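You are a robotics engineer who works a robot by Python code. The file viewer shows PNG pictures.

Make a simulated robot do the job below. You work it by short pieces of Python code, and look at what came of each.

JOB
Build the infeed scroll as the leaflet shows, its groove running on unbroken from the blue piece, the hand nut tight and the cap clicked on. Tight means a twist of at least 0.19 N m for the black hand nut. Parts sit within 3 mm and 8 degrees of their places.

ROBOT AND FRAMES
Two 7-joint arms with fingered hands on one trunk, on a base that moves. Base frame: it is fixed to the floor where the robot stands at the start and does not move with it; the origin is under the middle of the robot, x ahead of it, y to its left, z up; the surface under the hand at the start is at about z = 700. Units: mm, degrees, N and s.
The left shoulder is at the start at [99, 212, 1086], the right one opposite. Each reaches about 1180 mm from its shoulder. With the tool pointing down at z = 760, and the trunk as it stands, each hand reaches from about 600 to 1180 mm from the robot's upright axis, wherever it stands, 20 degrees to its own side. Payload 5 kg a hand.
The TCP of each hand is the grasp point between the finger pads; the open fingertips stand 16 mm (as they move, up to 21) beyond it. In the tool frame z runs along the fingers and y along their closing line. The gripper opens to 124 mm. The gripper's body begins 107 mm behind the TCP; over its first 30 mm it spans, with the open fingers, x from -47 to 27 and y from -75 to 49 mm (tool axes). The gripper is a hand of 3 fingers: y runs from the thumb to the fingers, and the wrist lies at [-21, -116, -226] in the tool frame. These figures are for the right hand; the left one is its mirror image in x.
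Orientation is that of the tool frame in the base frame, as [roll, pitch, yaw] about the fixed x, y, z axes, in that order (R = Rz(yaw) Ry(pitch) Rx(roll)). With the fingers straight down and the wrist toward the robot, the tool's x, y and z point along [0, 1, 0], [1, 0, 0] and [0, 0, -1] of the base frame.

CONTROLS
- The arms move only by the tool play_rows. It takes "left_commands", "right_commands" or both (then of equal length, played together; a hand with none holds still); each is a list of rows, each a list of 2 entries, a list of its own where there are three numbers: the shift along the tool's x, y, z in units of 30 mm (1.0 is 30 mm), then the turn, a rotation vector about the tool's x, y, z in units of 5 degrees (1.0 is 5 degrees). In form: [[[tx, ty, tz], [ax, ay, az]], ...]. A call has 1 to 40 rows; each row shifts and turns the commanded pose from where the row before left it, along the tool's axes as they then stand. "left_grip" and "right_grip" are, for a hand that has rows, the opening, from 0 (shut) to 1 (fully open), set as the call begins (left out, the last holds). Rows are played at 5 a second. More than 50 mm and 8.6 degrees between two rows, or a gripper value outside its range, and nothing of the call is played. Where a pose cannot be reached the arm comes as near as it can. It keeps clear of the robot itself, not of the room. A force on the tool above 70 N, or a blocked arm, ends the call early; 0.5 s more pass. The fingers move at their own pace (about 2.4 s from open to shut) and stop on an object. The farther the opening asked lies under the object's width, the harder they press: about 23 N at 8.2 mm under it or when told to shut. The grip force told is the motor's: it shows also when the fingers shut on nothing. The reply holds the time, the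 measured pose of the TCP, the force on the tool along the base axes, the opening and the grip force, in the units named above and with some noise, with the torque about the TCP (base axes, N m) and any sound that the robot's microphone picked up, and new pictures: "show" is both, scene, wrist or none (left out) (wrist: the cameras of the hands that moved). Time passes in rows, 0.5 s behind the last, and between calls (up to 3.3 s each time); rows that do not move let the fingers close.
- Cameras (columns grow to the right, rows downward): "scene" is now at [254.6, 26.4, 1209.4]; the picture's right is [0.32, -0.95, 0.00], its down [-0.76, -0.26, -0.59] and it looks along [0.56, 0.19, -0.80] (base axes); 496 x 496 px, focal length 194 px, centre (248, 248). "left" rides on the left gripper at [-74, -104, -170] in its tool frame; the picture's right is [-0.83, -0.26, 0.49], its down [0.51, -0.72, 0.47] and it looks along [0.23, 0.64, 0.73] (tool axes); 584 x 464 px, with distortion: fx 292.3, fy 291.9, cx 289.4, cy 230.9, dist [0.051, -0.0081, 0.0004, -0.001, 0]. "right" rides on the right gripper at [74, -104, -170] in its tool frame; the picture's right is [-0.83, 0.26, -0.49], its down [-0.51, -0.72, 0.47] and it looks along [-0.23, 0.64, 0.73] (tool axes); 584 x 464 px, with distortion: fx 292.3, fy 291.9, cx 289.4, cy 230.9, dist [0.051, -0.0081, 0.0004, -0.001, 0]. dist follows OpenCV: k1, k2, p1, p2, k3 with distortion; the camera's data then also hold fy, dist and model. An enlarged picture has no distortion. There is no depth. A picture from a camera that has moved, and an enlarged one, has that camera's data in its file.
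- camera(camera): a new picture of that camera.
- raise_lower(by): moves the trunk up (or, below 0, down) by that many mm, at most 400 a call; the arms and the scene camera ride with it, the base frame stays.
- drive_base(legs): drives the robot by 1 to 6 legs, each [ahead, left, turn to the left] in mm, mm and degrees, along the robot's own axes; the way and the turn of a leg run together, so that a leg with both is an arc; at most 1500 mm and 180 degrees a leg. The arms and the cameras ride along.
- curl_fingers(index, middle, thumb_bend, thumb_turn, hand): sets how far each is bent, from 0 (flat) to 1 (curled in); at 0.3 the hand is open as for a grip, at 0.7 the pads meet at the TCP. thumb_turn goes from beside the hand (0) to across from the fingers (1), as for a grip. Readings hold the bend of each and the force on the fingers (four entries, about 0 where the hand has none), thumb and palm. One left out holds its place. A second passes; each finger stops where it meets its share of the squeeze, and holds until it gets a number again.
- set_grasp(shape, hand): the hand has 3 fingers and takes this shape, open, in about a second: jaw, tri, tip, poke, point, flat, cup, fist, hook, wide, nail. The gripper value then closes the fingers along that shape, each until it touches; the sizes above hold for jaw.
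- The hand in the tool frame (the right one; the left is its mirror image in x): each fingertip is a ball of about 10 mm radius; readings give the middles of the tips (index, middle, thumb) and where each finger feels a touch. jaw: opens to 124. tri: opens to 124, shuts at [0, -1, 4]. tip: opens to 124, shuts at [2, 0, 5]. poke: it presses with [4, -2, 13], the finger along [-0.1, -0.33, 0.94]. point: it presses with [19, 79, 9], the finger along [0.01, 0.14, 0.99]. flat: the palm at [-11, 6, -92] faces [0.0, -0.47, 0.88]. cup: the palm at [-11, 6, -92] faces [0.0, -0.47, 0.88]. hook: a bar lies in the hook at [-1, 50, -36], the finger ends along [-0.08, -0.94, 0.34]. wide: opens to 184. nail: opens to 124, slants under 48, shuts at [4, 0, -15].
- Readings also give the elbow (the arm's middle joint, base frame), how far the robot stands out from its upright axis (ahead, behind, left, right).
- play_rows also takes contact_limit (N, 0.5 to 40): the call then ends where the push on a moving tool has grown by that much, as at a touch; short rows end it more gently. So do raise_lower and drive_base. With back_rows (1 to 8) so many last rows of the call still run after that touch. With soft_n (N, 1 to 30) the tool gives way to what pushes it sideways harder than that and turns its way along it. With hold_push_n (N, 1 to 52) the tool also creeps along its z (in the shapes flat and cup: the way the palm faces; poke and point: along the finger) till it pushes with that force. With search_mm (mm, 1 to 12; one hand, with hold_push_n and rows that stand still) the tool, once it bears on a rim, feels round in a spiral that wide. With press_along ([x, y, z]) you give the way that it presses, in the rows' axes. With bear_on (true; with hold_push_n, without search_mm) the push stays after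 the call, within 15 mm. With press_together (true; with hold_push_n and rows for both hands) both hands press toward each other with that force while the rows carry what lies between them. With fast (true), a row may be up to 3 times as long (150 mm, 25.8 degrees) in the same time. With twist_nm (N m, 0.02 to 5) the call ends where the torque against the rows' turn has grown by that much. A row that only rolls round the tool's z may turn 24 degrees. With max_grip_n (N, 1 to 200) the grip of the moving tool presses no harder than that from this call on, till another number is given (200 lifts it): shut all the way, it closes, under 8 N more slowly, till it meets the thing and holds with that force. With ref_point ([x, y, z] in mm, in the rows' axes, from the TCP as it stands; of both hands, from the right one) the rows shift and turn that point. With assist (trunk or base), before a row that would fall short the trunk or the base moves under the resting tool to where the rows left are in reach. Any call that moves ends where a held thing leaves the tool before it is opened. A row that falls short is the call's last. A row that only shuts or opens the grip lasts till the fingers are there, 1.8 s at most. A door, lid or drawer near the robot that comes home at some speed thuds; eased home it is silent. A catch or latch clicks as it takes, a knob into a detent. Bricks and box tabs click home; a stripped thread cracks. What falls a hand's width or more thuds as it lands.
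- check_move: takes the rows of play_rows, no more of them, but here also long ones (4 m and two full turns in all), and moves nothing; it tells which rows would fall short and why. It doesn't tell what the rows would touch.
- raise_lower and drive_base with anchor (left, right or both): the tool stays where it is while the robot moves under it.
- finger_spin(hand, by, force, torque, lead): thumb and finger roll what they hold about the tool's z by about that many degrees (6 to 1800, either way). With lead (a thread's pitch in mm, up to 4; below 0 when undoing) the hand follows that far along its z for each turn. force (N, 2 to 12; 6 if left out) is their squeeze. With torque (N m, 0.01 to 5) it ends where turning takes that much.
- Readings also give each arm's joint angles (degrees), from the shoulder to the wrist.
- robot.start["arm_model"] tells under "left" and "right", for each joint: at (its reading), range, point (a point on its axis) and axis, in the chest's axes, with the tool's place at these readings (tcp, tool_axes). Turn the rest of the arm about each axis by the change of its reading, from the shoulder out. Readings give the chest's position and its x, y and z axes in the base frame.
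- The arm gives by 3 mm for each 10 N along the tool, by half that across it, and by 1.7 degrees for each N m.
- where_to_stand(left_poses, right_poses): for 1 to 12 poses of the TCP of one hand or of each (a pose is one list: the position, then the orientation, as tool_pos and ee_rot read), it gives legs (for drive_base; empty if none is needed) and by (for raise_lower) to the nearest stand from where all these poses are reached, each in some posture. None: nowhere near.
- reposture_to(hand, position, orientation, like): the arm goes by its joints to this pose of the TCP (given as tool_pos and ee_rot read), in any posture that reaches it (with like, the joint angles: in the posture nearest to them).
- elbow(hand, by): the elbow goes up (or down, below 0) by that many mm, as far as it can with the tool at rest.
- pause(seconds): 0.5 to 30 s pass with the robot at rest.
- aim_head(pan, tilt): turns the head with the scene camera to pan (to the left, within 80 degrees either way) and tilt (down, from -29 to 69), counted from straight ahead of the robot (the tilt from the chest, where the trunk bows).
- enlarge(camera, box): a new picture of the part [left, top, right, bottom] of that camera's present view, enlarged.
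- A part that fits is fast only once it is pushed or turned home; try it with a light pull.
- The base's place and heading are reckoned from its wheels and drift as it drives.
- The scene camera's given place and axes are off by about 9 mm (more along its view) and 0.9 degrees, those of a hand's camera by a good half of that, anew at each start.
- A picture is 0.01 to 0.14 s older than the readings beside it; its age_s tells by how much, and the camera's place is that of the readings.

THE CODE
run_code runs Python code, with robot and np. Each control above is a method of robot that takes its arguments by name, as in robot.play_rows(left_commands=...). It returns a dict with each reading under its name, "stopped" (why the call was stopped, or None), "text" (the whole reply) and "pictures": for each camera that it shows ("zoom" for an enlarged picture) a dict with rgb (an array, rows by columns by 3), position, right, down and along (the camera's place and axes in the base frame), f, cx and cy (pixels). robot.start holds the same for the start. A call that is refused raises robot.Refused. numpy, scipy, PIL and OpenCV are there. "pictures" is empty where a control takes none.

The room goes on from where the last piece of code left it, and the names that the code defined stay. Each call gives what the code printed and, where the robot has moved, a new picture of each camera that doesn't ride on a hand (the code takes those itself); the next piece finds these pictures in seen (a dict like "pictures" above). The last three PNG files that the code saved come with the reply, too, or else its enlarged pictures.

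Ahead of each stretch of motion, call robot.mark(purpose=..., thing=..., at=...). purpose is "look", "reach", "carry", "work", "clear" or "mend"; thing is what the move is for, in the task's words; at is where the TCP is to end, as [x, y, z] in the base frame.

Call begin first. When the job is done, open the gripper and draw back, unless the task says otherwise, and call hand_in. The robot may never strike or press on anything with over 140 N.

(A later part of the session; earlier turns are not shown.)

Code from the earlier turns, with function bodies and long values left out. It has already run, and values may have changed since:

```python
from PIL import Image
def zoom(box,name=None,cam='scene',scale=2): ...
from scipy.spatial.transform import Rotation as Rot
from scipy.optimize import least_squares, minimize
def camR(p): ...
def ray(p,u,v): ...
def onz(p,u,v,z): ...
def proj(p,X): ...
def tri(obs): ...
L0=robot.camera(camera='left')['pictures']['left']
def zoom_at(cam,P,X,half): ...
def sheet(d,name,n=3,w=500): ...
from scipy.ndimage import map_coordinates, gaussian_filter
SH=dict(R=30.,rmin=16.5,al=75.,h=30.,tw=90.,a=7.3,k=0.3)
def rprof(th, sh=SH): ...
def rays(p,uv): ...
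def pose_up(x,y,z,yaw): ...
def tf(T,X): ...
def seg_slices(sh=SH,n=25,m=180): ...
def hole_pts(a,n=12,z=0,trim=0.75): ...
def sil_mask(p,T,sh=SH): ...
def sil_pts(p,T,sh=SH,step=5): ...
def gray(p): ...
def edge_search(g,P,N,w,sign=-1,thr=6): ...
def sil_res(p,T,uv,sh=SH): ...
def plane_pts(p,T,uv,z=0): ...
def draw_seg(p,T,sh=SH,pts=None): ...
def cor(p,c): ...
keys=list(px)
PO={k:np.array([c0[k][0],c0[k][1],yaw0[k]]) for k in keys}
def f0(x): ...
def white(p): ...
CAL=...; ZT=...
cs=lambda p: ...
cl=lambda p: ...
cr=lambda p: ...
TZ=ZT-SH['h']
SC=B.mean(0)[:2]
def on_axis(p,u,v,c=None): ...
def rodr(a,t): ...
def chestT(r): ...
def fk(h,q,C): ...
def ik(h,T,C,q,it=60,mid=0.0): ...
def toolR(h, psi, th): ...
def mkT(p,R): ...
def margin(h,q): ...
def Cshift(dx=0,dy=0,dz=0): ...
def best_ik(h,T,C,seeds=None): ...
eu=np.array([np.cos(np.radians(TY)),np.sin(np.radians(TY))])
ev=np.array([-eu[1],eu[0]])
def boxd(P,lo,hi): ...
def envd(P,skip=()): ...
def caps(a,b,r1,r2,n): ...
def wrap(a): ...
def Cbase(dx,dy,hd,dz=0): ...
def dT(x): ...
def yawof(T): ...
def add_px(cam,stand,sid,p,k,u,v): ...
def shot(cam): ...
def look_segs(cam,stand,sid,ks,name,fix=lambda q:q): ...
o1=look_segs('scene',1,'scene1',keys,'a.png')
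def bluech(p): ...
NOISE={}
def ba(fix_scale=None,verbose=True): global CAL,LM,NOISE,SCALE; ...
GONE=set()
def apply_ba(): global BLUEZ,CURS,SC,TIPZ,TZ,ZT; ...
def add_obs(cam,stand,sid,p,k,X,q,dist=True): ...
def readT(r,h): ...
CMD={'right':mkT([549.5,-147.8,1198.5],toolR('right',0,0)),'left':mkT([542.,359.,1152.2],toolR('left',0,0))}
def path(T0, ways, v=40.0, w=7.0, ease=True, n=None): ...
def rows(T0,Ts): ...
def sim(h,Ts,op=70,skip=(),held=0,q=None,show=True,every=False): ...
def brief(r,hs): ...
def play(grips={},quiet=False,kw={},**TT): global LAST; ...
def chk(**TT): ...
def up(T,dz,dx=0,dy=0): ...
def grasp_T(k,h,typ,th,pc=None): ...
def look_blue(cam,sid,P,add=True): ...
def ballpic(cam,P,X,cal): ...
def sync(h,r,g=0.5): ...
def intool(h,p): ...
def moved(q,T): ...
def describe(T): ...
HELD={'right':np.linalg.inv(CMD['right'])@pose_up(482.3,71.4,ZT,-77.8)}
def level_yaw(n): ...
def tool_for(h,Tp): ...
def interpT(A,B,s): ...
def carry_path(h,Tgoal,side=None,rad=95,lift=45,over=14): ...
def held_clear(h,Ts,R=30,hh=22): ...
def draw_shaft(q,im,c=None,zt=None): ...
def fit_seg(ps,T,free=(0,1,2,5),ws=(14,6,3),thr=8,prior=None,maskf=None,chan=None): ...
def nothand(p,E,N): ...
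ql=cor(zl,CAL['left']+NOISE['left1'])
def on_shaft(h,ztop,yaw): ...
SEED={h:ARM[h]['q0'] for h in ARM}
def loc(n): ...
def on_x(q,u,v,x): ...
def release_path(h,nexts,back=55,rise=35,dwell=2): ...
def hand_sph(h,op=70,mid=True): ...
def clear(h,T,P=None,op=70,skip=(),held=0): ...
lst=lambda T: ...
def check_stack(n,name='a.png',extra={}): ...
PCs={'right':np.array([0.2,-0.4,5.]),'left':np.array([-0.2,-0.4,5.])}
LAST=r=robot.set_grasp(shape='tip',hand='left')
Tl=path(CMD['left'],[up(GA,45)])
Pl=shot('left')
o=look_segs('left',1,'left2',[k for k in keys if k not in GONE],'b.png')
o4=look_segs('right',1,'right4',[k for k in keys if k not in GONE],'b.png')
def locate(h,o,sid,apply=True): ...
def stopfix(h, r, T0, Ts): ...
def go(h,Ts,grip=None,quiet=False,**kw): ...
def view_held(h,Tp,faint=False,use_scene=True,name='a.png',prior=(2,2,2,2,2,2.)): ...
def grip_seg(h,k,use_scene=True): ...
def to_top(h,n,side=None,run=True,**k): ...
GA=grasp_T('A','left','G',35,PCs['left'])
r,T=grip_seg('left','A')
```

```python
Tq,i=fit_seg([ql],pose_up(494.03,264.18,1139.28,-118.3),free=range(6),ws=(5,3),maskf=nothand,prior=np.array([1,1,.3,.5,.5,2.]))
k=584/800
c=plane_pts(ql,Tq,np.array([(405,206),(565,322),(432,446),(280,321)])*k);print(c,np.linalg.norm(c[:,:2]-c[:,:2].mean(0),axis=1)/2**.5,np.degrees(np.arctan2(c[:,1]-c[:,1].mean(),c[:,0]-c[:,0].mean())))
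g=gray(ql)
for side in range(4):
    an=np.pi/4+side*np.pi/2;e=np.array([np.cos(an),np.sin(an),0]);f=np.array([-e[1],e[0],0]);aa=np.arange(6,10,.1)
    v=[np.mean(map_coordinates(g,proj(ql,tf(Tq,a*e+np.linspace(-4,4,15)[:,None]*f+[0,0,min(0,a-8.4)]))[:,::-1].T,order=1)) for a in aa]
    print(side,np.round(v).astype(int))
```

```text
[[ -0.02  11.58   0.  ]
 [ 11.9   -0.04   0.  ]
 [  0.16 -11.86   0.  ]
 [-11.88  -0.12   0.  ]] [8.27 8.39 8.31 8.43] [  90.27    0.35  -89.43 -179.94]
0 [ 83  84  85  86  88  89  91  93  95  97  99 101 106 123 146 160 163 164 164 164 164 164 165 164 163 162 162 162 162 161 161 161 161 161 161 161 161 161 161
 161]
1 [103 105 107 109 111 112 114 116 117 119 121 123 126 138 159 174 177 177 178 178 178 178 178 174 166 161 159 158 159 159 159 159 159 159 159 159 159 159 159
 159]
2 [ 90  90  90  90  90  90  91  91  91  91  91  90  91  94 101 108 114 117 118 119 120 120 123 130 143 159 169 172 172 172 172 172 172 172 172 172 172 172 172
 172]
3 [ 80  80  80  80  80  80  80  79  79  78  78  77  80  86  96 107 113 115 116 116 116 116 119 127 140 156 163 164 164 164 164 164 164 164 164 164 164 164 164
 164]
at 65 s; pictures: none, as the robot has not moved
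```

```python
def hole_obs(p,T,w):
    P,N=hole_pts(7.9,10,-.5,0.65);A=proj(p,tf(T,P));B=proj(p,tf(T,P+N*0.5));tn=proj(p,tf(T,P+np.cross([0,0,1],N)*0.5))-A
    n=np.c_[tn[:,1],-tn[:,0]];n/=np.linalg.norm(n,axis=1)[:,None];n*=np.sign(np.sum(n*(B-A),1))[:,None]
    E,ok=edge_search(gray(p),A,n,w,1,5);return E[ok],N[ok]
def hole_res(p,T,E,N):
    if len(E)==0: return np.zeros(0)
    a=np.sum(plane_pts(p,T,E,0)*N,1)-8.42;b=np.sum(plane_pts(p,T,E,-1.)*N,1)-7.4
    return np.where(np.abs(a)<np.abs(b),a,b)
def fit_seg(ps,T,free=(0,1,2,5),ws=(14,6,3),thr=8,prior=None,maskf=None,chan=None,hole=False):
    T=T.copy();free=list(free);T00=T.copy()
    for it,w in enumerate(ws):
        obs=[];ho=[]
        for p in ps:
            g=white(p) if chan is None else chan(p)
            P,N=sil_pts(p,T,SH,4)
            if len(P)<5: obs.append(np.zeros((0,2)));continue
            if p.get('faint'):
                g=gaussian_filter(p['rgb'].astype(float).mean(2),1.5);E,ok=edge_search(g,P,N,w,0,0.7)
            else: E,ok=edge_search(g,P,N,w,-1,thr)
            if maskf: ok&=maskf(p,E,N)
            obs.append(E[ok])
            if hole and it>0 and not p.get('faint'): ho.append((p,)+hole_obs(p,T,7))
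        sc=max(0.15,w*0.04)
        def f(x):
            d=np.zeros(6);d[free]=x;Tn=T@dT(d)
            r=np.concatenate([sil_res(p,Tn,E) for p,E in zip(ps,obs) if len(E)])/sc
            r=r/np.sqrt(1+r*r)**0.9
            for p,E,N in ho:
                a=hole_res(p,Tn,E,N)/sc;r=np.r_[r,2.5*a/np.sqrt(1+a*a)**0.9]
            if prior is not None:
                D=np.linalg.inv(T00)@Tn;r=np.r_[r,np.r_[D[:3,3],np.degrees(Rot.from_matrix(D[:3,:3]).as_rotvec())]/prior]
            return r
        def jac(x): return np.array([(f(x+e*0.02)-f(x-e*0.02))/0.04 for e in np.eye(len(x))]).T
        s=least_squares(f,np.zeros(len(free)),jac=jac,max_nfev=25)
        d=np.zeros(6);d[free]=s.x;T=T@dT(d)
    rs=[sil_res(p,T,E) if len(E) else np.zeros(0) for p,E in zip(ps,obs)];res=np.concatenate(rs)
    rs+=[hole_res(p,T,E,N) for p,E,N in ho]
    for p,E,N in ho: j=[id(x) for x in ps].index(id(p));obs[j]=np.vstack([obs[j],E])
    return T,dict(n=int((np.abs(res)<.25).sum()),tot=len(res),obs=obs,each=[(int((np.abs(x)<.25).sum()),len(x)) for x in rs])
def view_held(h,Tp,faint=False,use_scene=True,name='a.png',prior=(2,2,2,2,2,2.)):
    X=tf(Tp,np.array([0,0,-11.]));ps=[]
    P=shot(h);zr=zoom_at(h,moved(intool(h,P),CMD[h]),X,60);ps.append(moved(intool(h,zr),CMD[h]))
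    Tw,i=fit_seg(ps,Tp,free=range(6),ws=(14,6,4,3),maskf=nothand,prior=np.array(prior),hole=True)
    print('wrist only:',describe(Tw),'shift',Tw[:3,3]-Tp[:3,3],'dyaw %.1f'%wrap(yawof(Tw)-yawof(Tp)),i['each']);T=Tw
    ims={'w':draw_seg(ps[0],Tw,SH,i['obs'][0])}
    if use_scene:
        P=shot('scene');q=cs(zoom_at('scene',cs(P),X-[0,0,8*faint],26 if faint else 20));q['faint']=faint
        T,i=fit_seg([q],Tw,free=range(3),ws=(12,6,3),maskf=nothand,prior=np.array([.3,.3,.3,1,1,1]))
        print('with scene:',describe(T),'shift',T[:3,3]-Tp[:3,3],i['each']);ims['s']=draw_seg(q,T,SH,i['obs'][0])
        if faint: draw_shaft(q,ims['s'])
        v=T[:3,3]-q['position'];v/=np.linalg.norm(v);d=T[:3,3]-Tw[:3,3];T[:3,3]-=v*(d@v)*0.7
        if i['n']<40: T=Tw
    sheet(ims,name,2,584);print('used',T[:3,3]-Tp[:3,3])
    return T,i
T,i=view_held('left',CMD['left']@HELD['left'],faint=True,name='b.png')
def insert(h,n,T,yaw=None):
    HELD[h]=np.linalg.inv(CMD[h])@T;y=level_yaw(n) if yaw is None else yaw;zf=BLUEZ+22*n
    zs=[z for z in (TIPZ+25,TIPZ,TIPZ-30,TIPZ-60,TIPZ-80) if z>zf+3]
    if zf>TIPZ-125:
        return go(h,[on_shaft(h,z,y) for z in zs+[zf+2,zf-1,zf-3.5]],contact_limit=5)
    r=go(h,[on_shaft(h,z,y) for z in zs],contact_limit=6)
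    if r['stopped']: return r
    r=go(h,path(CMD[h],[on_shaft(h,zf+5,y)],v=24))
    if r['stopped']: return r
    r=go(h,[on_shaft(h,zf+1,y),on_shaft(h,zf-3.5,y)],contact_limit=3)
    print('seat',(CMD[h]@HELD[h])[2,3],'wanted',zf);return r
```

```text
wrist only: pos [ 495.45  264.26 1138.95] tilt(x,y) [-0.    0.08] yaw -28.7 shift [ 0.14 -0.11 -0.29] dyaw -0.3 [(128, 129), (40, 40)]
with scene: pos [ 495.72  263.46 1138.37] tilt(x,y) [-0.    0.08] yaw -28.7 shift [ 0.41 -0.91 -0.87] [(102, 133)]
used [ 0.46 -0.88 -0.88]
at 65 s; pictures: b.png
```

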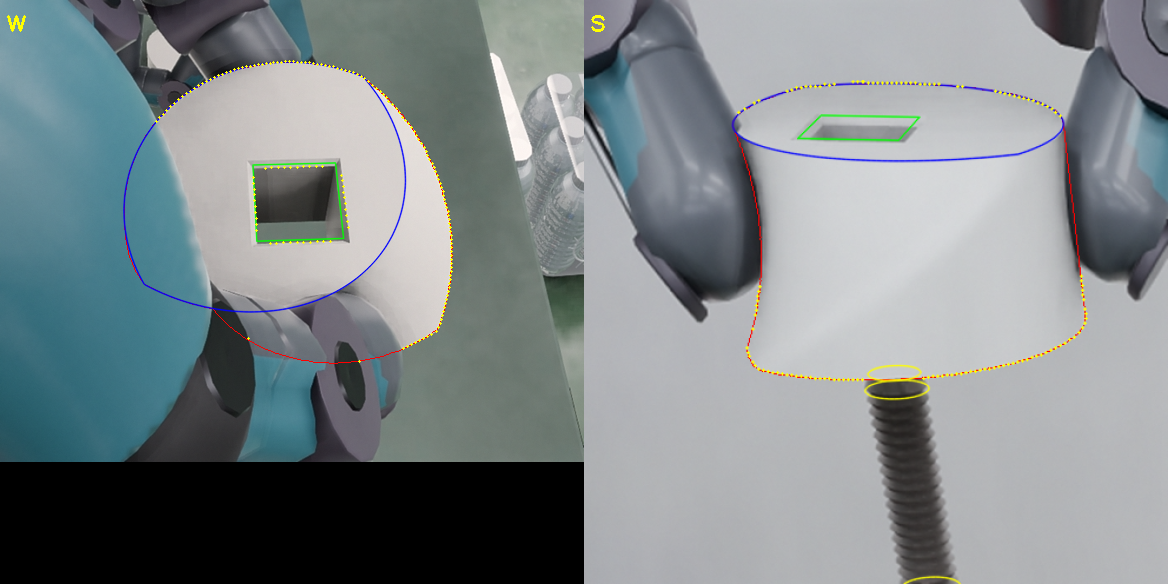

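```python
r=insert('left',2,T)
Ps=shot('scene');zs=zoom_at('scene',cs(Ps),np.r_[SC,BLUEZ+20],22)
sheet({'s':zs},'a.png',1,600)
```

```text
t 69.8 stopped: None
left pos [501.8, 259.7, 1025.5] err [ 0.95  0.65 -1.26] [-0.13  0.11  0.27] F [0.6, -0.7, -0.7] M [0.0, 0.0, 0.03] open 42.4 grip 18.0
   tips [[-1.1, 30.2, 5.0], [12.7, -3.3, -71.9], [-1.1, -31.6, 2.9]] ff [16.8, 0.0, 0.0, 0.0, 16.6, 0.1] q [99.1, 56.0, -37.7, 96.7, 122.2, -95.0, -5.1] el [223.8, 595.6, 984.8]
  >> left joints allow a turn about the tool's z of: [70.0, -170.0]
t 72.6 stopped: None
left pos [501.5, 260.0, 798.0] err [ 0.65  0.95 -2.01] [-0.13  0.11  0.27] F [0.4, 0.0, 0.3] M [-0.03, -0.04, -0.02] open 42.1 grip 18.3
   tips [[-1.1, 30.2, 5.0], [12.7, -3.3, -71.9], [-1.1, -31.6, 2.9]] ff [17.6, 0.0, 0.0, 0.0, 17.4, 0.0] q [81.0, 57.7, -41.9, 96.6, 115.1, -82.7, -21.7] el [171.6, 601.3, 910.6]
  >> left joints allow a turn about the tool's z of: [130.0, -220.0]
t 73.8 stopped: stopped in row 2 (left hand): the force on the tool changed by as much as was asked; the commanded pose now lies on the row's line, as far along as the tool got
left pos [500.8, 259.8, 793.2] err [-0.05  0.75  1.69] [-0.13  0.11  0.27] F [1.3, -0.2, 0.1] M [0.0, 0.01, 0.0] open 42.3 grip 18.1
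   tips [[-1.1, 30.2, 5.0], [12.7, -3.3, -71.9], [-1.1, -31.6, 2.9]] ff [17.6, 0.0, 0.0, 0.1, 17.4, 0.0] q [80.5, 57.6, -41.8, 96.5, 114.8, -82.5, -22.1] el [171.2, 602.0, 906.7]
  >> left joints allow a turn about the tool's z of: [130.0, -220.0]
  >> stopped in row 2 (left hand): the force on the tool changed by as much as was asked; the commanded pose now lies on the row's line, as far along as the tool got
seat 796.6842381082676 wanted 798.490167730045
at 74 s; pictures: scene, a.png
```

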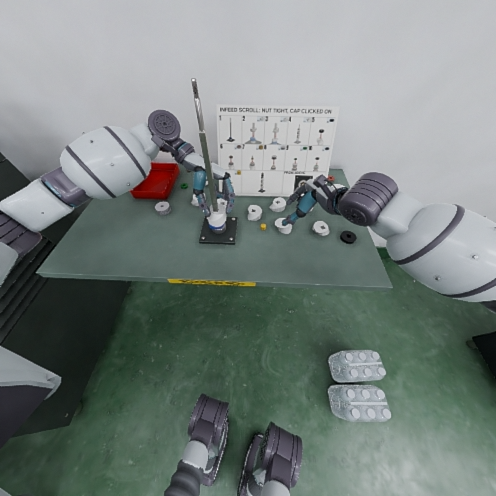

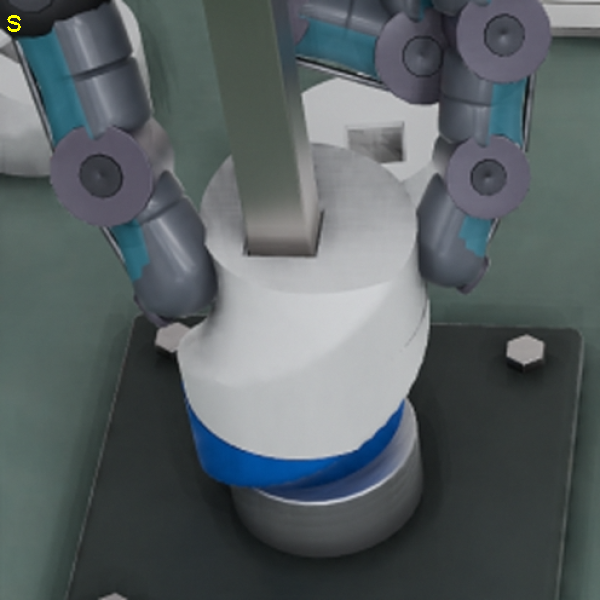

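```python
NST=2;apply_ba()
GC=grasp_T('C','left','L',35,PCs['left'])
Tl=release_path('left',[up(GC,60)],back=60,rise=40);sim('left',Tl+path(Tl[-1],[GC]),op=73,skip=('C',));t=chk(left=Tl)
assert t.startswith('every')
robot.mark(purpose='clear',thing='scroll segment 2',at=lst(Tl[-1]))
r=go('left',Tl,0.58);sync('left',r,0.3)
check_stack(2)
```

```text
left 17 rows; margin 27 q [ 81  53 -37  68 100 -59  -5] [(-2, ('stack', 'tip'), 0), (-1, ('leaf', 'tip'), 8), (11, ('nut', 'tip'), 16), (14, ('shaft', 'hand'), 0), (21, ('green', 'tip'), 16)]
every row is in reach
left fingertips at the last pose, as now bent (base frame): [[755.0, 433.0, 774.0], [731.0, 493.0, 829.0], [694.0, 443.0, 775.0]]
t 78.1 stopped: None
left pos [725.8, 442.0, 777.5] err [-0.07  2.87 -0.49] [ 0.32  0.12 -0.1 ] F [-1.3, -0.3, -0.1] M [0.01, -0.01, -0.02] open 71.7 grip 0.1
   tips [[-0.1, 45.0, 5.1], [13.7, -4.2, -56.9], [-0.3, -47.5, 3.3]] ff [0.1, 0.0, 0.0, 0.0, 0.1, 0.0] q [85.6, 56.2, -40.1, 70.3, 101.0, -61.0, -1.7] el [194.4, 596.5, 923.0]
  >> left joints allow a turn about the tool's z of: [60.0, -140.0]
at 78 s; pictures: scene, a.png
```

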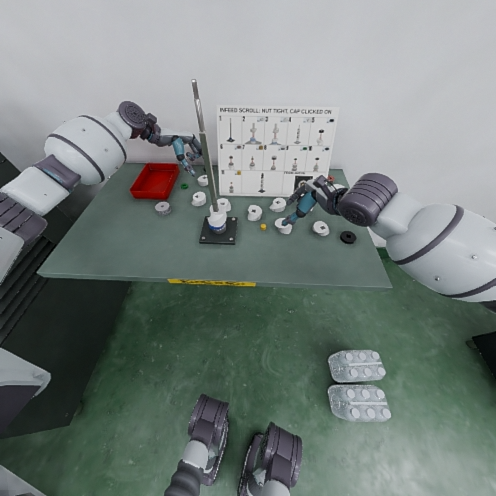

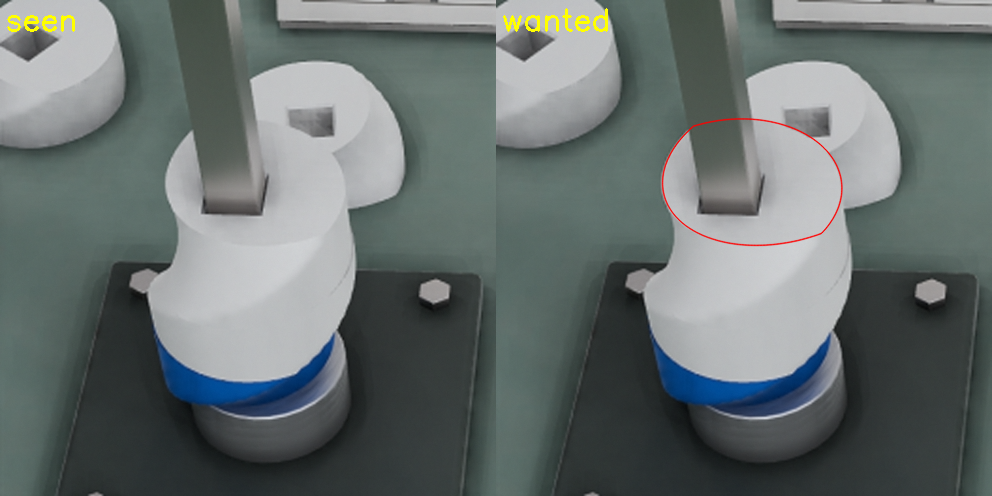

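```python
Ps=shot('scene');d={}
for k in 'DG':
    p0=o1[k][3];f=p0['f']/Ps['f'];u0=Ps['cx']-p0['cx']/f;v0=Ps['cy']-p0['cy']/f;w=496/f
    p1=zoom([int(round(x)) for x in(u0,v0,u0+w,v0+w)]);d[k+'0']=p0;d[k+'1']=p1
sheet(d,'a.png',4,400)
ZLf={n:zoom([u-14,v-14,u+14,v+14]) for n,(u,v) in {'tl':(217,105),'tr':(338,108),'bl':(220,196),'br':(325,198)}.items()}
sheet(ZLf,'b.png',4,496)
```

```text
at 78 s; pictures: a.png, b.png
```

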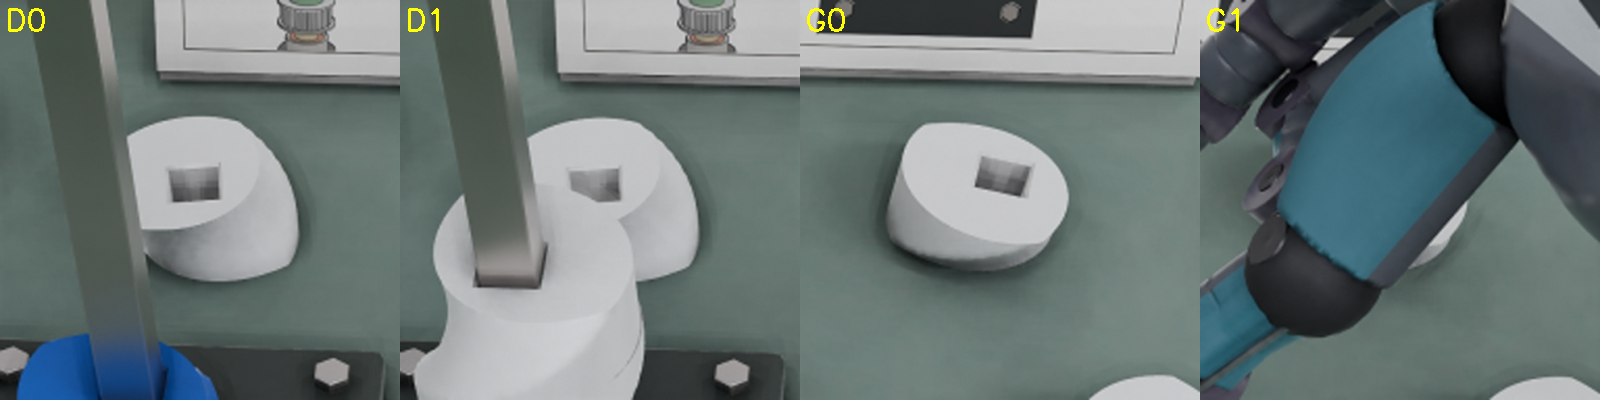

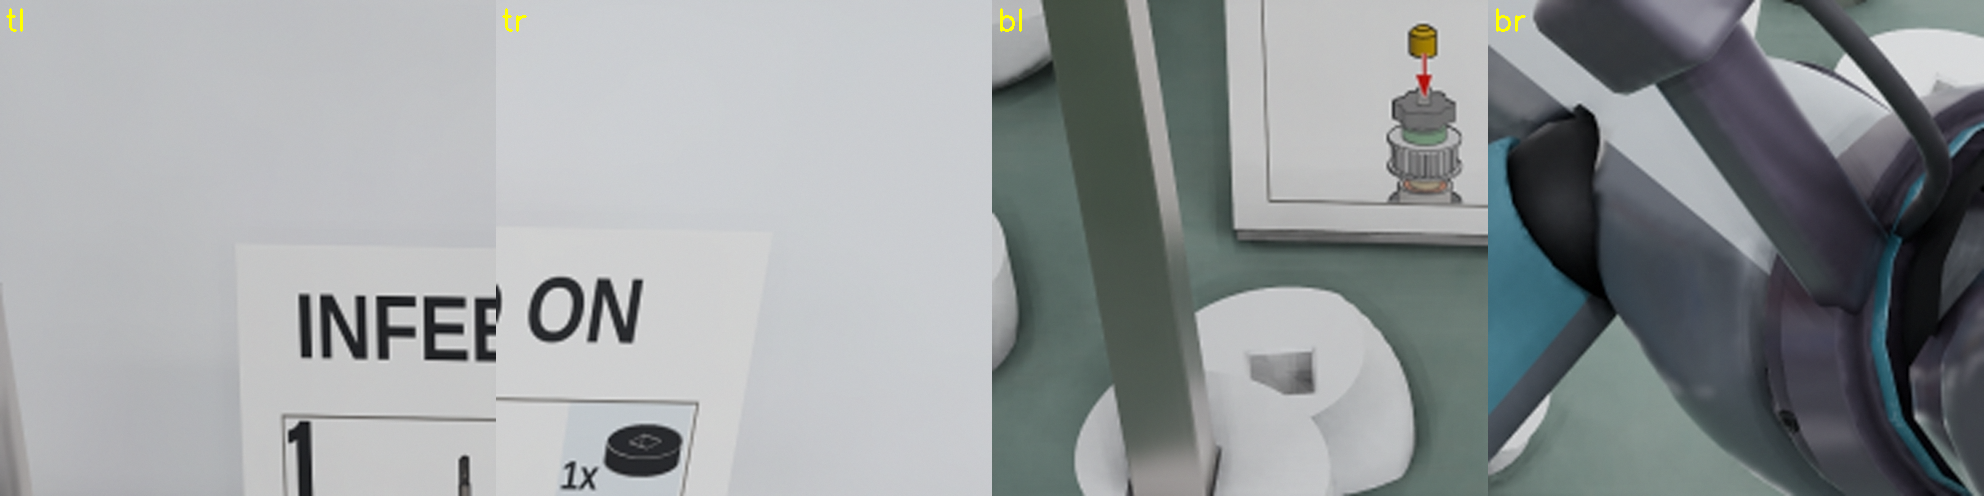

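```python
def uv(X): X=np.array(X);return np.r_[(X[:2]-SC)@eu,(X[:2]-SC)@ev,X[2]-TZ]
bl=onz(cs(ZLf['bl']),1234-992,229,TZ+3);br=onz(cs(o1['G'][3]),(1195-800)*496/400,77*496/400,TZ+3);print(uv(bl),uv(br))
e2=(bl-br)/np.linalg.norm(bl-br);e1=np.array([e2[1],-e2[0],0])
def on_plane(p,u,v,X0,n):
    d=ray(p,u,v);return p['position']+d*((X0-p['position'])@n)/(d@n)
tl=on_plane(cs(ZLf['tl']),236,244,bl,e2);tr=on_plane(cs(ZLf['tr']),772-496,233,br,e2);print(uv(tl),uv(tr))
lean=np.radians(29);LW=np.linalg.norm(bl-br)
Xtl,_=tri([(cs(ZLf['tl']),236,244),(cor(L0,CAL['left']+NOISE['left0']),312.5,267)]);print(uv(Xtl))
lean=np.arctan2((Xtl-bl)@e1,Xtl[2]-bl[2]);LH=np.linalg.norm(Xtl-bl);print(np.degrees(lean),LH,LW)
_envd=envd
def envd(P,skip=()):
    D=_envd(P,skip)
    if 'leaf' in D:
        Q=P-br;a=Q@e1;c,s_=np.cos(lean),np.sin(lean)
        D['leaf']=boxd(np.c_[a*c-Q[:,2]*s_,Q@e2,a*s_+Q[:,2]*c],[0,0,-100],[150,LW,LH])
    return D
def sim(h,Ts,op=70,skip=(),held=0,q=None,show=True,every=False):
    global WORST
    q=np.array(LAST[h+'_joint angles'] if q is None else q,float);C=chestT(LAST);worst={};mm=999
    TT=[]
    for A,B in zip([Ts[0]]+Ts[:-1],Ts): TT+=[interpT(A,B,.5),B]
    for i,T in enumerate(TT):
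        q,e,P=ik(h,T,C,q,10,0.025);mm=min(mm,margin(h,q).min()-1000*max(0,e-.01))
        cl_=clear(h,T,P,op,tuple(skip)+tuple(GONE),held)
        if every and i%2: print(i//2,T[:3,3].round(),np.round(q).astype(int),cl_)
        for d,k,l in cl_:
            if d<worst.get((k,l),(999,))[0]: worst[(k,l)]=(d,i//2)
    WORST=sorted((v[0],k,v[1]) for k,v in worst.items())
    if show: print(h,len(Ts),'rows; margin',round(mm),'q',np.round(q).astype(int),WORST[:5])
    return q
def guard(m=5,ignore=()):
    bad=[w for w in WORST if w[0]<m and w[1] not in ignore];assert not bad,bad
def to_top(h,n,side=None,run=True,**k):
    Tg=on_shaft(h,TIPZ+7+22,level_yaw(n));Ts=carry_path(h,Tg,side,**k);q=sim(h,Ts,op=44);held_clear(h,Ts)
    if run: guard(5)
    sim(h,[on_shaft(h,z,level_yaw(n)) for z in np.linspace(TIPZ,BLUEZ+22*n,10)],op=44,skip=('stack',),q=q)
    if run: guard(4,[('shaft','tip')])
    t=chk(**{h:Ts+[on_shaft(h,z,level_yaw(n)) for z in np.linspace(TIPZ,BLUEZ+22*n,10)]})
    if not run: return Ts
    assert t.startswith('every row')
    robot.mark(purpose='carry',thing='scroll segment %d'%n,at=lst(on_shaft(h,BLUEZ+22*n,level_yaw(n))))
    r=go(h,Ts);assert not r['stopped']
    return view_held(h,CMD[h]@HELD[h],faint=True,name='b.png')
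GJ=grasp_T('J','right','G',35)
Ts=path(CMD['right'],[up(GJ,8)],v=20);sim('right',Ts+[GJ],op=66,skip=('J',));guard()
robot.mark(purpose='reach',thing='scroll segment 3',at=lst(GJ))
r=go('right',path(CMD['right'],[GJ],v=20),0.52);assert not r['stopped'] and abs(r['right_force'][2])<4
r,T=grip_seg('right','J');assert 36<r['right_opening']<48
T,i=to_top('right',3)
```

```text
[190.25  23.01   3.  ] [ 195.16 -396.77    3.  ]
[342.68  24.79 263.05] [ 341.64 -395.06  264.97]
[335.26  23.87 265.38]
28.927116297203487 299.77917484673077 419.8084146121738
right 6 rows; margin 29 q [ 88  39 -69 113  39 -52  80] [(24, ('table', 'hand'), 5), (28, ('F', 'tip'), 5), (49, ('G', 'hand'), 5), (50, ('cap', 'tip'), 5), (68, ('G', 'tip'), 1)]
t 79.4 stopped: None
right pos [584.5, 56.2, 718.6] err [-1.65  0.09  0.61] [ 0.31 -0.06 -0.08] F [-0.1, 0.8, 0.0] M [0.02, 0.01, -0.01] open 64.0 grip 0.2
   tips [[-0.1, 40.4, 5.3], [-12.6, -3.6, -57.8], [0.0, -43.2, 2.7]] ff [0.0, 0.0, 0.1, 0.1, 0.0, 0.0] q [89.2, 39.9, -69.8, 112.7, 39.0, -51.5, 81.3] el [275.4, -491.0, 864.8]
  >> right joints allow a turn about the tool's z of: [120.0, -40.0]
t 81.0 stopped: None
right pos [584.6, 56.1, 718.7] err [-1.55 -0.01  0.71] [ 0.31 -0.06 -0.18] F [-0.2, 0.4, 0.2] M [0.0, 0.03, 0.0] open 42.2 grip 17.7
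   tips [[1.3, 29.5, 4.7], [-11.6, -3.6, -64.8], [0.0, -32.6, 2.9]] ff [17.6, 0.0, 0.0, 0.0, 17.5, 0.1] q [89.2, 39.9, -69.8, 112.7, 39.0, -51.6, 81.3] el [275.4, -491.0, 864.8]
  >> right joints allow a turn about the tool's z of: [120.0, -40.0]
wrist only: pos [576.48  58.79 722.82] tilt(x,y) [ 0.22 -0.01] yaw 39.5 shift [-2.55  0.21  0.28] dyaw 0.1 [(110, 113), (40, 40)]
with scene: pos [576.67  58.59 723.05] tilt(x,y) [ 0.22 -0.01] yaw 39.5 shift [-2.36  0.01  0.51] [(86, 91)]
used [-2.34  0.01  0.49]
right 16 rows; margin 28 q [125  15 -61 103  76 -73  73] [(15, ('shaft', 'tip'), 15), (40, ('F', 'tip'), 0), (43, ('table', 'hand'), 0), (51, ('cap', 'tip'), 0), (91, ('E', 'tip'), 2)]
held part to shaft 7.0 [83. 77. 71. 65. 54. 39. 21. 19. 16. 13. 10.  8.]
right 10 rows; margin 34 q [102  20 -75 109  52 -56  72] [(1, ('shaft', 'tip'), 0), (84, ('plate', 'tip'), 9), (91, ('D', 'tip'), 9), (99, ('table', 'tip'), 0), (254, ('leaf', 'tip'), 4)]
every row is in reach
right fingertips at the last pose, as now bent (base frame): [[529.0, 281.0, 812.0], [522.0, 221.0, 862.0], [475.0, 252.0, 813.0]]
t 84.7 stopped: None
right pos [504.8, 265.8, 1135.3] err [-0.23  0.15  1.06] [0.25 0.   0.04] F [-0.1, -0.2, 0.5] M [0.01, 0.01, 0.0] open 41.0 grip 17.7
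   tips [[1.3, 29.5, 4.7], [-12.4, -2.3, -70.9], [0.0, -32.6, 2.9]] ff [16.5, 0.0, 0.1, 0.1, 16.3, 0.0] q [124.7, 14.9, -60.6, 103.3, 75.6, -72.9, 72.6] el [431.8, -304.4, 1092.4]
  >> right joints allow a turn about the tool's z of: [140.0, -210.0]
wrist only: pos [ 495.25  264.5  1138.62] tilt(x,y) [-0.33 -0.09] yaw 62.0 shift [-0.06  0.12 -0.62] dyaw 0.4 [(109, 115), (40, 40)]
with scene: pos [ 495.7   265.58 1138.  ] tilt(x,y) [-0.33 -0.09] yaw 62.0 shift [ 0.39  1.2  -1.24] [(123, 160)]
used [-0.22  0.83 -1.13]
at 85 s; pictures: scene, a.png, b.png
```

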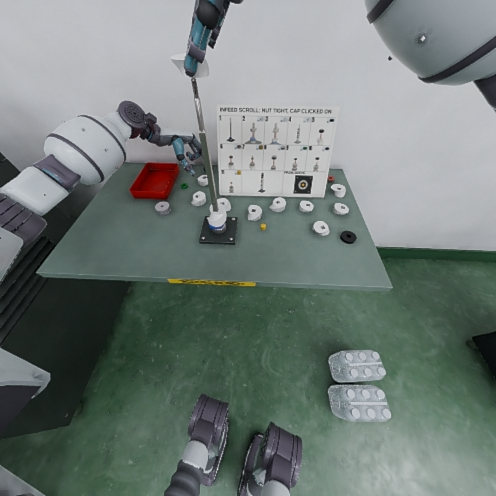

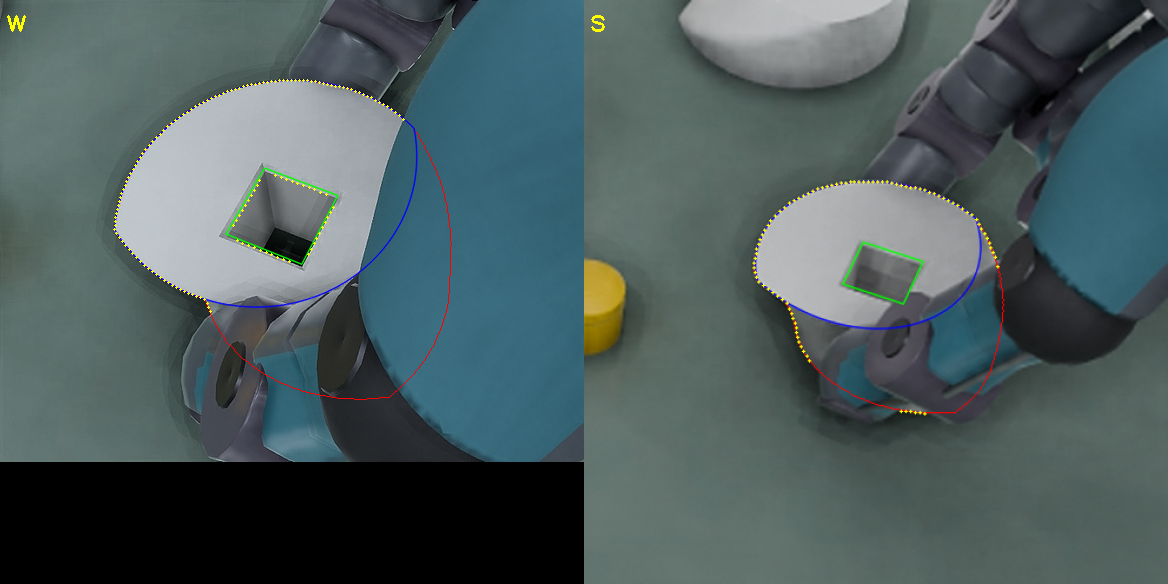

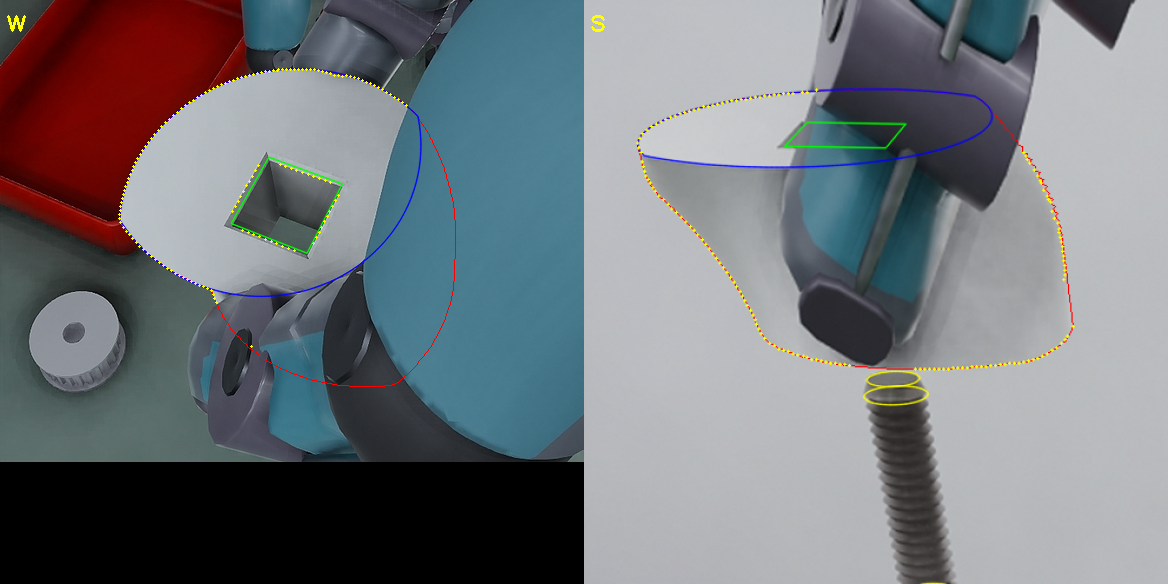

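```python
r=insert('right',3,T);NST=3;apply_ba()
PCs={'right':np.array([0.5,-1.7,4.3]),'left':np.array([-0.5,-1.3,4.2])}
C=chestT(LAST)
for th in (-50,-55,-60):
    out=[]
    for z in (830,930,1135):
        for typ in 'GL':
            Rm=toolR('right',116.8,th);T=mkT(np.r_[SC,z]+Rm[:,1]*(6.5 if typ=='G' else -6.5)-Rm@PCs['right'],Rm);sc,q,P=best_ik('right',T,C,[SEED['right']]);out.append((round(sc),clear('right',T,P,44,('stack','plate')+tuple(keys))[0]))
    print(th,out)
    for k,typ in (('K','G'),('G','G'),('I','G'),('F','L'),('E','L')):
        T=grasp_T(k,'right',typ,th,PCs['right']);sc,q,P=best_ik('right',T,C,[SEED['right']]);print('  ',k,round(sc),np.round(q).astype(int),clear('right',T,P,64,(k,)+tuple(GONE)))
```

```text
t 89.5 stopped: None
right pos [505.5, 264.9, 1027.2] err [0.27 0.16 0.89] [ 0.28  0.01 -0.02] F [-1.3, 0.3, -0.1] M [0.03, 0.03, 0.03] open 40.8 grip 18.0
   tips [[1.3, 29.5, 4.7], [-12.4, -2.3, -70.9], [0.0, -32.6, 2.9]] ff [16.1, 0.0, 0.1, 0.0, 16.7, 0.0] q [117.3, 17.6, -65.6, 108.3, 68.3, -67.9, 74.3] el [423.5, -323.4, 1023.6]
  >> right joints allow a turn about the tool's z of: [150.0, -210.0]
t 92.1 stopped: None
right pos [505.0, 264.3, 821.7] err [-0.23 -0.44  0.14] [ 0.28  0.01 -0.02] F [-0.2, 0.8, -0.5] M [0.02, 0.0, 0.0] open 40.4 grip 18.0
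   tips [[1.3, 29.5, 4.7], [-12.4, -2.3, -70.9], [0.3, -32.3, 3.5]] ff [16.6, 0.1, 0.0, 0.1, 16.5, 0.0] q [102.0, 20.3, -74.5, 109.0, 52.8, -56.7, 72.6] el [383.3, -344.2, 903.9]
  >> right joints allow a turn about the tool's z of: [120.0, -210.0]
t 93.3 stopped: stopped in row 2 (right hand): the force on the tool changed by as much as was asked; the commanded pose now lies on the row's line, as far along as the tool got
right pos [503.8, 264.5, 816.2] err [-1.43 -0.24  3.14] [ 0.28  0.01 -0.02] F [1.1, 0.4, -0.8] M [0.03, 0.0, -0.02] open 40.4 grip 17.8
   tips [[1.3, 29.5, 4.7], [-12.4, -2.3, -70.9], [0.3, -32.3, 3.5]] ff [16.7, 0.0, 0.0, 0.1, 16.5, 0.0] q [101.5, 20.3, -74.6, 108.8, 52.3, -56.5, 72.4] el [382.9, -345.1, 899.7]
  >> right joints allow a turn about the tool's z of: [120.0, -210.0]
  >> stopped in row 2 (right hand): the force on the tool changed by as much as was asked; the commanded pose now lies on the row's line, as far along as the tool got
seat 820.1344856109398 wanted 820.490167730045
-50 [(27, (2, 'shaft', 'tip')), (27, (4, 'shaft', 'hand')), (26, (2, 'shaft', 'tip')), (26, (4, 'shaft', 'hand')), (33, (20, 'shaft', 'tip')), (32, (22, 'shaft', 'tip'))]
   K 24 [ 94  39 -81 120   6 -75  15] [(20, 'table', 'hand'), (29, 'disc', 'tip'), (32, 'G', 'tip')]
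   G 44 [101  41 -81 100  64 -26 -57] [(20, 'F', 'tip'), (20, 'table', 'hand'), (22, 'K', 'hand')]
   I 49 [ 96  49 -72  95  93 -30 -90] [(20, 'table', 'hand'), (32, 'K', 'hand'), (33, 'G', 'tip')]
   F 41 [ 99  23 -82 103  11 -64   7] [(17, 'E', 'hand'), (20, 'table', 'hand'), (26, 'leaf', 'tip')]
   E 39 [102  29 -85 105  50 -31 -43] [(6, 'plate', 'tip'), (20, 'table', 'hand'), (22, 'cap', 'hand')]
-55 [(26, (2, 'shaft', 'tip')), (25, (7, 'shaft', 'tip')), (24, (2, 'shaft', 'tip')), (24, (7, 'shaft', 'tip')), (30, (20, 'shaft', 'tip')), (30, (22, 'shaft', 'tip'))]
   K 24 [ 93  38 -83 120   0 -77  15] [(18, 'table', 'hand'), (29, 'disc', 'tip'), (32, 'G', 'tip')]
   G 43 [102  42 -85 101  54 -21 -49] [(17, 'K', 'hand'), (18, 'table', 'hand'), (20, 'F', 'tip')]
   I 48 [ 99  51 -80  96  95 -20 -93] [(18, 'table', 'hand'), (27, 'K', 'hand'), (33, 'G', 'tip')]
   F 40 [ 98  22 -84 104   4 -65   7] [(13, 'E', 'hand'), (18, 'table', 'hand'), (26, 'leaf', 'tip')]
   E 38 [102  30 -88 106  40 -27 -37] [(6, 'plate', 'tip'), (18, 'cap', 'hand'), (18, 'table', 'hand')]
-60 [(24, (2, 'shaft', 'tip')), (24, (7, 'shaft', 'tip')), (22, (2, 'shaft', 'tip')), (22, (7, 'shaft', 'tip')), (27, (20, 'shaft', 'tip')), (27, (22, 'shaft', 'tip'))]
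   K 24 [ 92  37 -84 120  -6 -79  14] [(12, 'table', 'cam'), (29, 'disc', 'tip'), (32, 'G', 'tip')]
   G 42 [102  43 -87 102  39 -17 -38] [(10, 'K', 'hand'), (12, 'table', 'cam'), (20, 'F', 'tip')]
   I 31 [ 124   49 -116   97   52    5  -40] [(13, 'table', 'cam'), (21, 'K', 'hand'), (33, 'G', 'tip')]
   F 40 [ 97  22 -85 104  -2 -66   8] [(7, 'E', 'hand'), (12, 'table', 'cam'), (26, 'leaf', 'tip')]
   E 37 [101  30 -89 107  28 -24 -30] [(6, 'plate', 'tip'), (12, 'table', 'cam'), (14, 'cap', 'hand')]
at 93 s; pictures: scene
```

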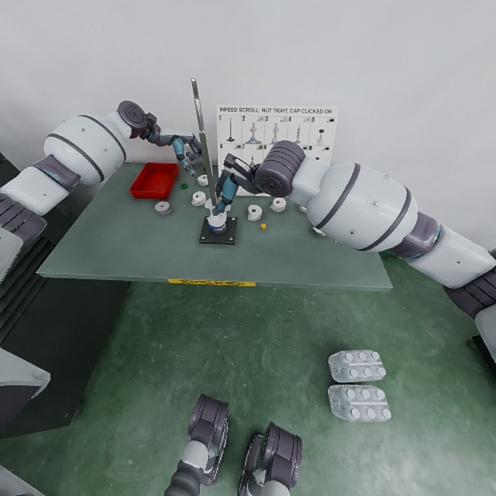

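```python
def seated(h,n): CMD[h]=on_shaft(h,BLUEZ+22*n-0.4,level_yaw(n))
def let_go(h,n,back=65,rise=30,grip=0.56,thing=None,more=()):
    T0=CMD[h];z=T0[:3,2];d=-z[:2]/np.linalg.norm(z[:2])
    Ts=[T0]*2+path(T0,[up(T0,rise,*(d*back))]+list(more),v=30 if not more else 40);sim(h,Ts,op=69,skip=('stack',));guard(4,[('shaft','tip')])
    robot.mark(purpose='clear',thing=thing or 'scroll segment %d'%n,at=lst(Ts[-1]))
    r=go(h,Ts,grip);assert not r['stopped'];sync(h,r,0.2);return r
def reach_path(h,G,via=(),hov=55):
    return path(CMD[h],list(via)+[up(G,hov),up(G,8)])+[up(G,3),G]
seated('right',3)
r=let_go('right',3);check_stack(3)
GK=grasp_T('K','right','G',-55,PCs['right'])
W=interpT(CMD['right'],GK,0.9);W[2,3]=815
Ts=reach_path('right',GK,[W]);sim('right',Ts,op=66,skip=('K',),every=True);chk(right=Ts)
```

```text
right 7 rows; margin 35 q [103  26 -71 109  60 -57  66] [(14, ('shaft', 'tip'), 0), (85, ('plate', 'tip'), 0), (87, ('D', 'tip'), 0), (99, ('table', 'tip'), 4), (114, ('E', 'tip'), 6)]
t 96.2 stopped: None
right pos [533.2, 205.9, 846.7] err [-1.01 -0.66  0.54] [0.42 0.17 0.04] F [0.0, -1.0, 0.2] M [-0.01, 0.01, -0.02] open 69.5 grip 0.1
   tips [[-0.5, 43.4, 5.0], [-12.1, -3.4, -56.8], [0.3, -45.5, 4.1]] ff [0.0, 0.0, 0.1, 0.1, 0.0, 0.0] q [103.7, 26.4, -72.1, 109.7, 60.1, -55.6, 66.8] el [375.2, -392.6, 923.1]
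  >> right joints allow a turn about the tool's z of: [160.0, -210.0]
0 [537. 197. 845.] [105  27 -73 110  60 -57  65] [(47, 'stack', 'tip'), (64, 'shaft', 'tip'), (99, 'table', 'tip')]
1 [542. 178. 843.] [107  28 -74 111  58 -60  62] [(66, 'stack', 'tip'), (84, 'shaft', 'tip'), (99, 'table', 'tip')]
2 [548. 159. 840.] [109  28 -76 112  57 -62  59] [(82, 'stack', 'tip'), (99, 'shaft', 'tip'), (99, 'table', 'tip')]
3 [553. 140. 838.] [111  29 -77 113  55 -64  56] [(98, 'stack', 'tip'), (99, 'table', 'tip'), (104, 'E', 'tip')]
4 [559. 121. 835.] [112  30 -79 114  53 -67  53] [(99, 'table', 'tip'), (102, 'E', 'tip'), (105, 'cap', 'tip')]
5 [564. 102. 833.] [113  31 -80 115  50 -69  51] [(99, 'table', 'tip'), (101, 'E', 'tip'), (106, 'cap', 'tip')]
6 [569.  83. 830.] [115  31 -82 116  47 -71  48] [(99, 'table', 'tip'), (104, 'E', 'tip'), (109, 'F', 'tip')]
7 [575.  64. 828.] [116  32 -84 118  44 -72  45] [(99, 'table', 'tip'), (105, 'F', 'tip'), (109, 'E', 'tip')]
8 [580.  45. 825.] [116  33 -86 119  40 -74  42] [(99, 'table', 'tip'), (103, 'F', 'tip'), (116, 'E', 'tip')]
9 [586.  26. 823.] [117  34 -88 120  36 -76  39] [(99, 'table', 'tip'), (103, 'F', 'tip'), (117, 'G', 'tip')]
10 [591.   7. 820.] [117  35 -90 121  32 -77  36] [(99, 'table', 'tip'), (105, 'F', 'tip'), (106, 'G', 'tip')]
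11 [597. -12. 818.] [118  36 -92 122  27 -78  33] [(98, 'G', 'tip'), (99, 'table', 'tip'), (109, 'F', 'tip')]
12 [602. -31. 815.] [117  37 -94 123  22 -79  30] [(91, 'G', 'tip'), (99, 'table', 'tip'), (111, 'disc', 'tip')]
13 [608. -50. 792.] [116  38 -97 123  14 -79  28] [(68, 'G', 'tip'), (81, 'disc', 'tip'), (95, 'table', 'hand')]
14 [611. -62. 757.] [112  38 -99 122   7 -78  27] [(41, 'G', 'tip'), (47, 'disc', 'tip'), (58, 'table', 'hand')]
15 [611. -62. 734.] [110  38 -99 121   5 -77  27] [(32, 'G', 'tip'), (33, 'disc', 'tip'), (36, 'table', 'hand')]
16 [611. -62. 725.] [108  38 -98 120   4 -77  27] [(26, 'table', 'hand'), (30, 'disc', 'tip'), (31, 'G', 'tip')]
17 [611. -62. 720.] [107  38 -98 120   3 -77  26] [(21, 'table', 'hand'), (29, 'disc', 'tip'), (31, 'G', 'tip')]
18 [611. -62. 717.] [106  38 -97 120   2 -77  25] [(18, 'table', 'hand'), (28, 'disc', 'tip'), (31, 'G', 'tip')]
right 19 rows; margin 20 q [106  38 -97 120   2 -77  25] [(18, ('table', 'hand'), 18), (28, ('disc', 'tip'), 18), (31, ('G', 'tip'), 16), (47, ('stack', 'tip'), 0), (64, ('shaft', 'tip'), 0)]
every row is in reach
right fingertips at the last pose, as now bent (base frame): [[640.0, -30.0, 714.0], [576.0, -42.0, 760.0], [585.0, -101.0, 715.0]]
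at 96 s; pictures: scene, a.png
```

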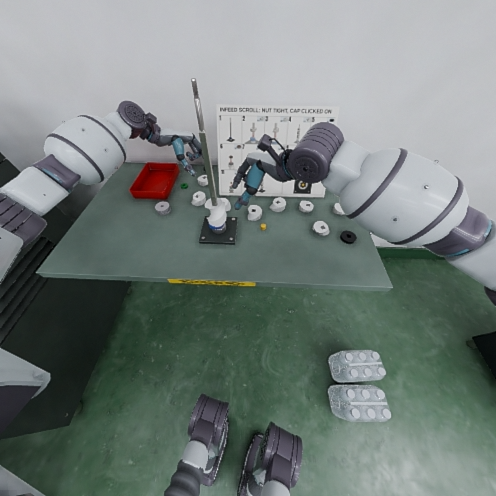

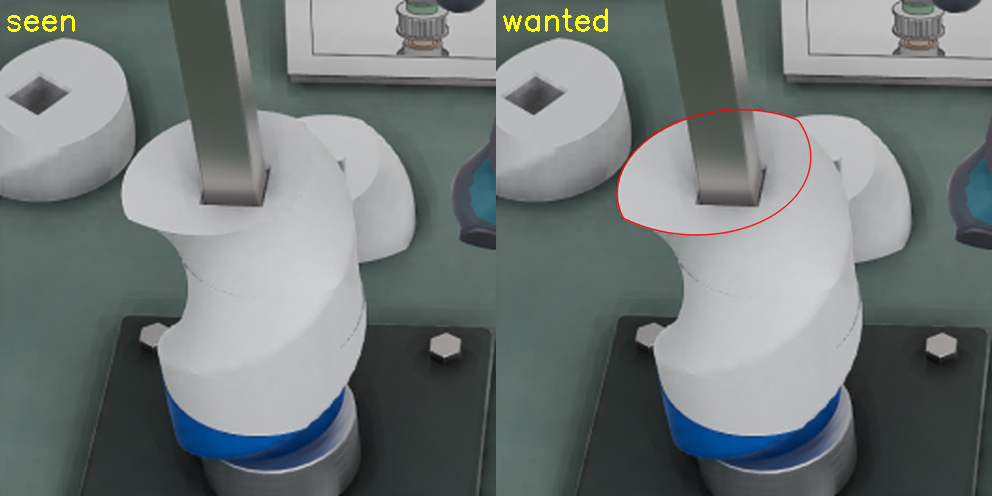

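```python
robot.mark(purpose='reach',thing='scroll segment 4',at=lst(GK))
r=go('right',path(CMD['right'],[W,up(GK,55),up(GK,18)]),0.53);assert not r['stopped'];sync('right',r,0.25)
Pr=shot('right');Image.fromarray(Pr['rgb']).resize((1168,928),Image.LANCZOS).save('c.png')
T,i=view_held('right',pose_up(PO['K'][0],PO['K'][1],ZT,PO['K'][2]),use_scene=False,prior=(2,2,2,.3,.3,.5))
Ps=shot('scene');p=zoom_at('scene',cs(Ps),CMD['right'][:3,3]+[-90,-10,30],80);Image.fromarray(p['rgb']).resize((992,992),Image.LANCZOS).save('b.png')
```

```text
t 99.9 stopped: None
right pos [608.4, -63.2, 736.2] err [-2.83 -1.4   1.31] [-0.02  0.26 -0.3 ] F [-0.1, 0.0, 0.0] M [0.02, 0.01, 0.0] open 66.5 grip 0.0
   tips [[0.3, 43.1, 5.1], [-12.1, -3.4, -56.8], [0.2, -43.5, 3.5]] ff [0.0, 0.0, 0.0, 0.0, 0.1, 0.1] q [116.0, 37.1, -106.3, 121.2, 6.3, -77.1, 32.8] el [350.4, -473.1, 1004.7]
  >> right joints allow a turn about the tool's z of: [190.0, -240.0]
wrist only: pos [609.14 -70.41 721.66] tilt(x,y) [-0.1  -0.03] yaw 87.0 shift [ 0.32 -0.14 -0.89] dyaw -0.3 [(144, 148), (39, 40)]
used [ 0.32 -0.14 -0.89]
at 100 s; pictures: scene, c.png, a.png, b.png
```

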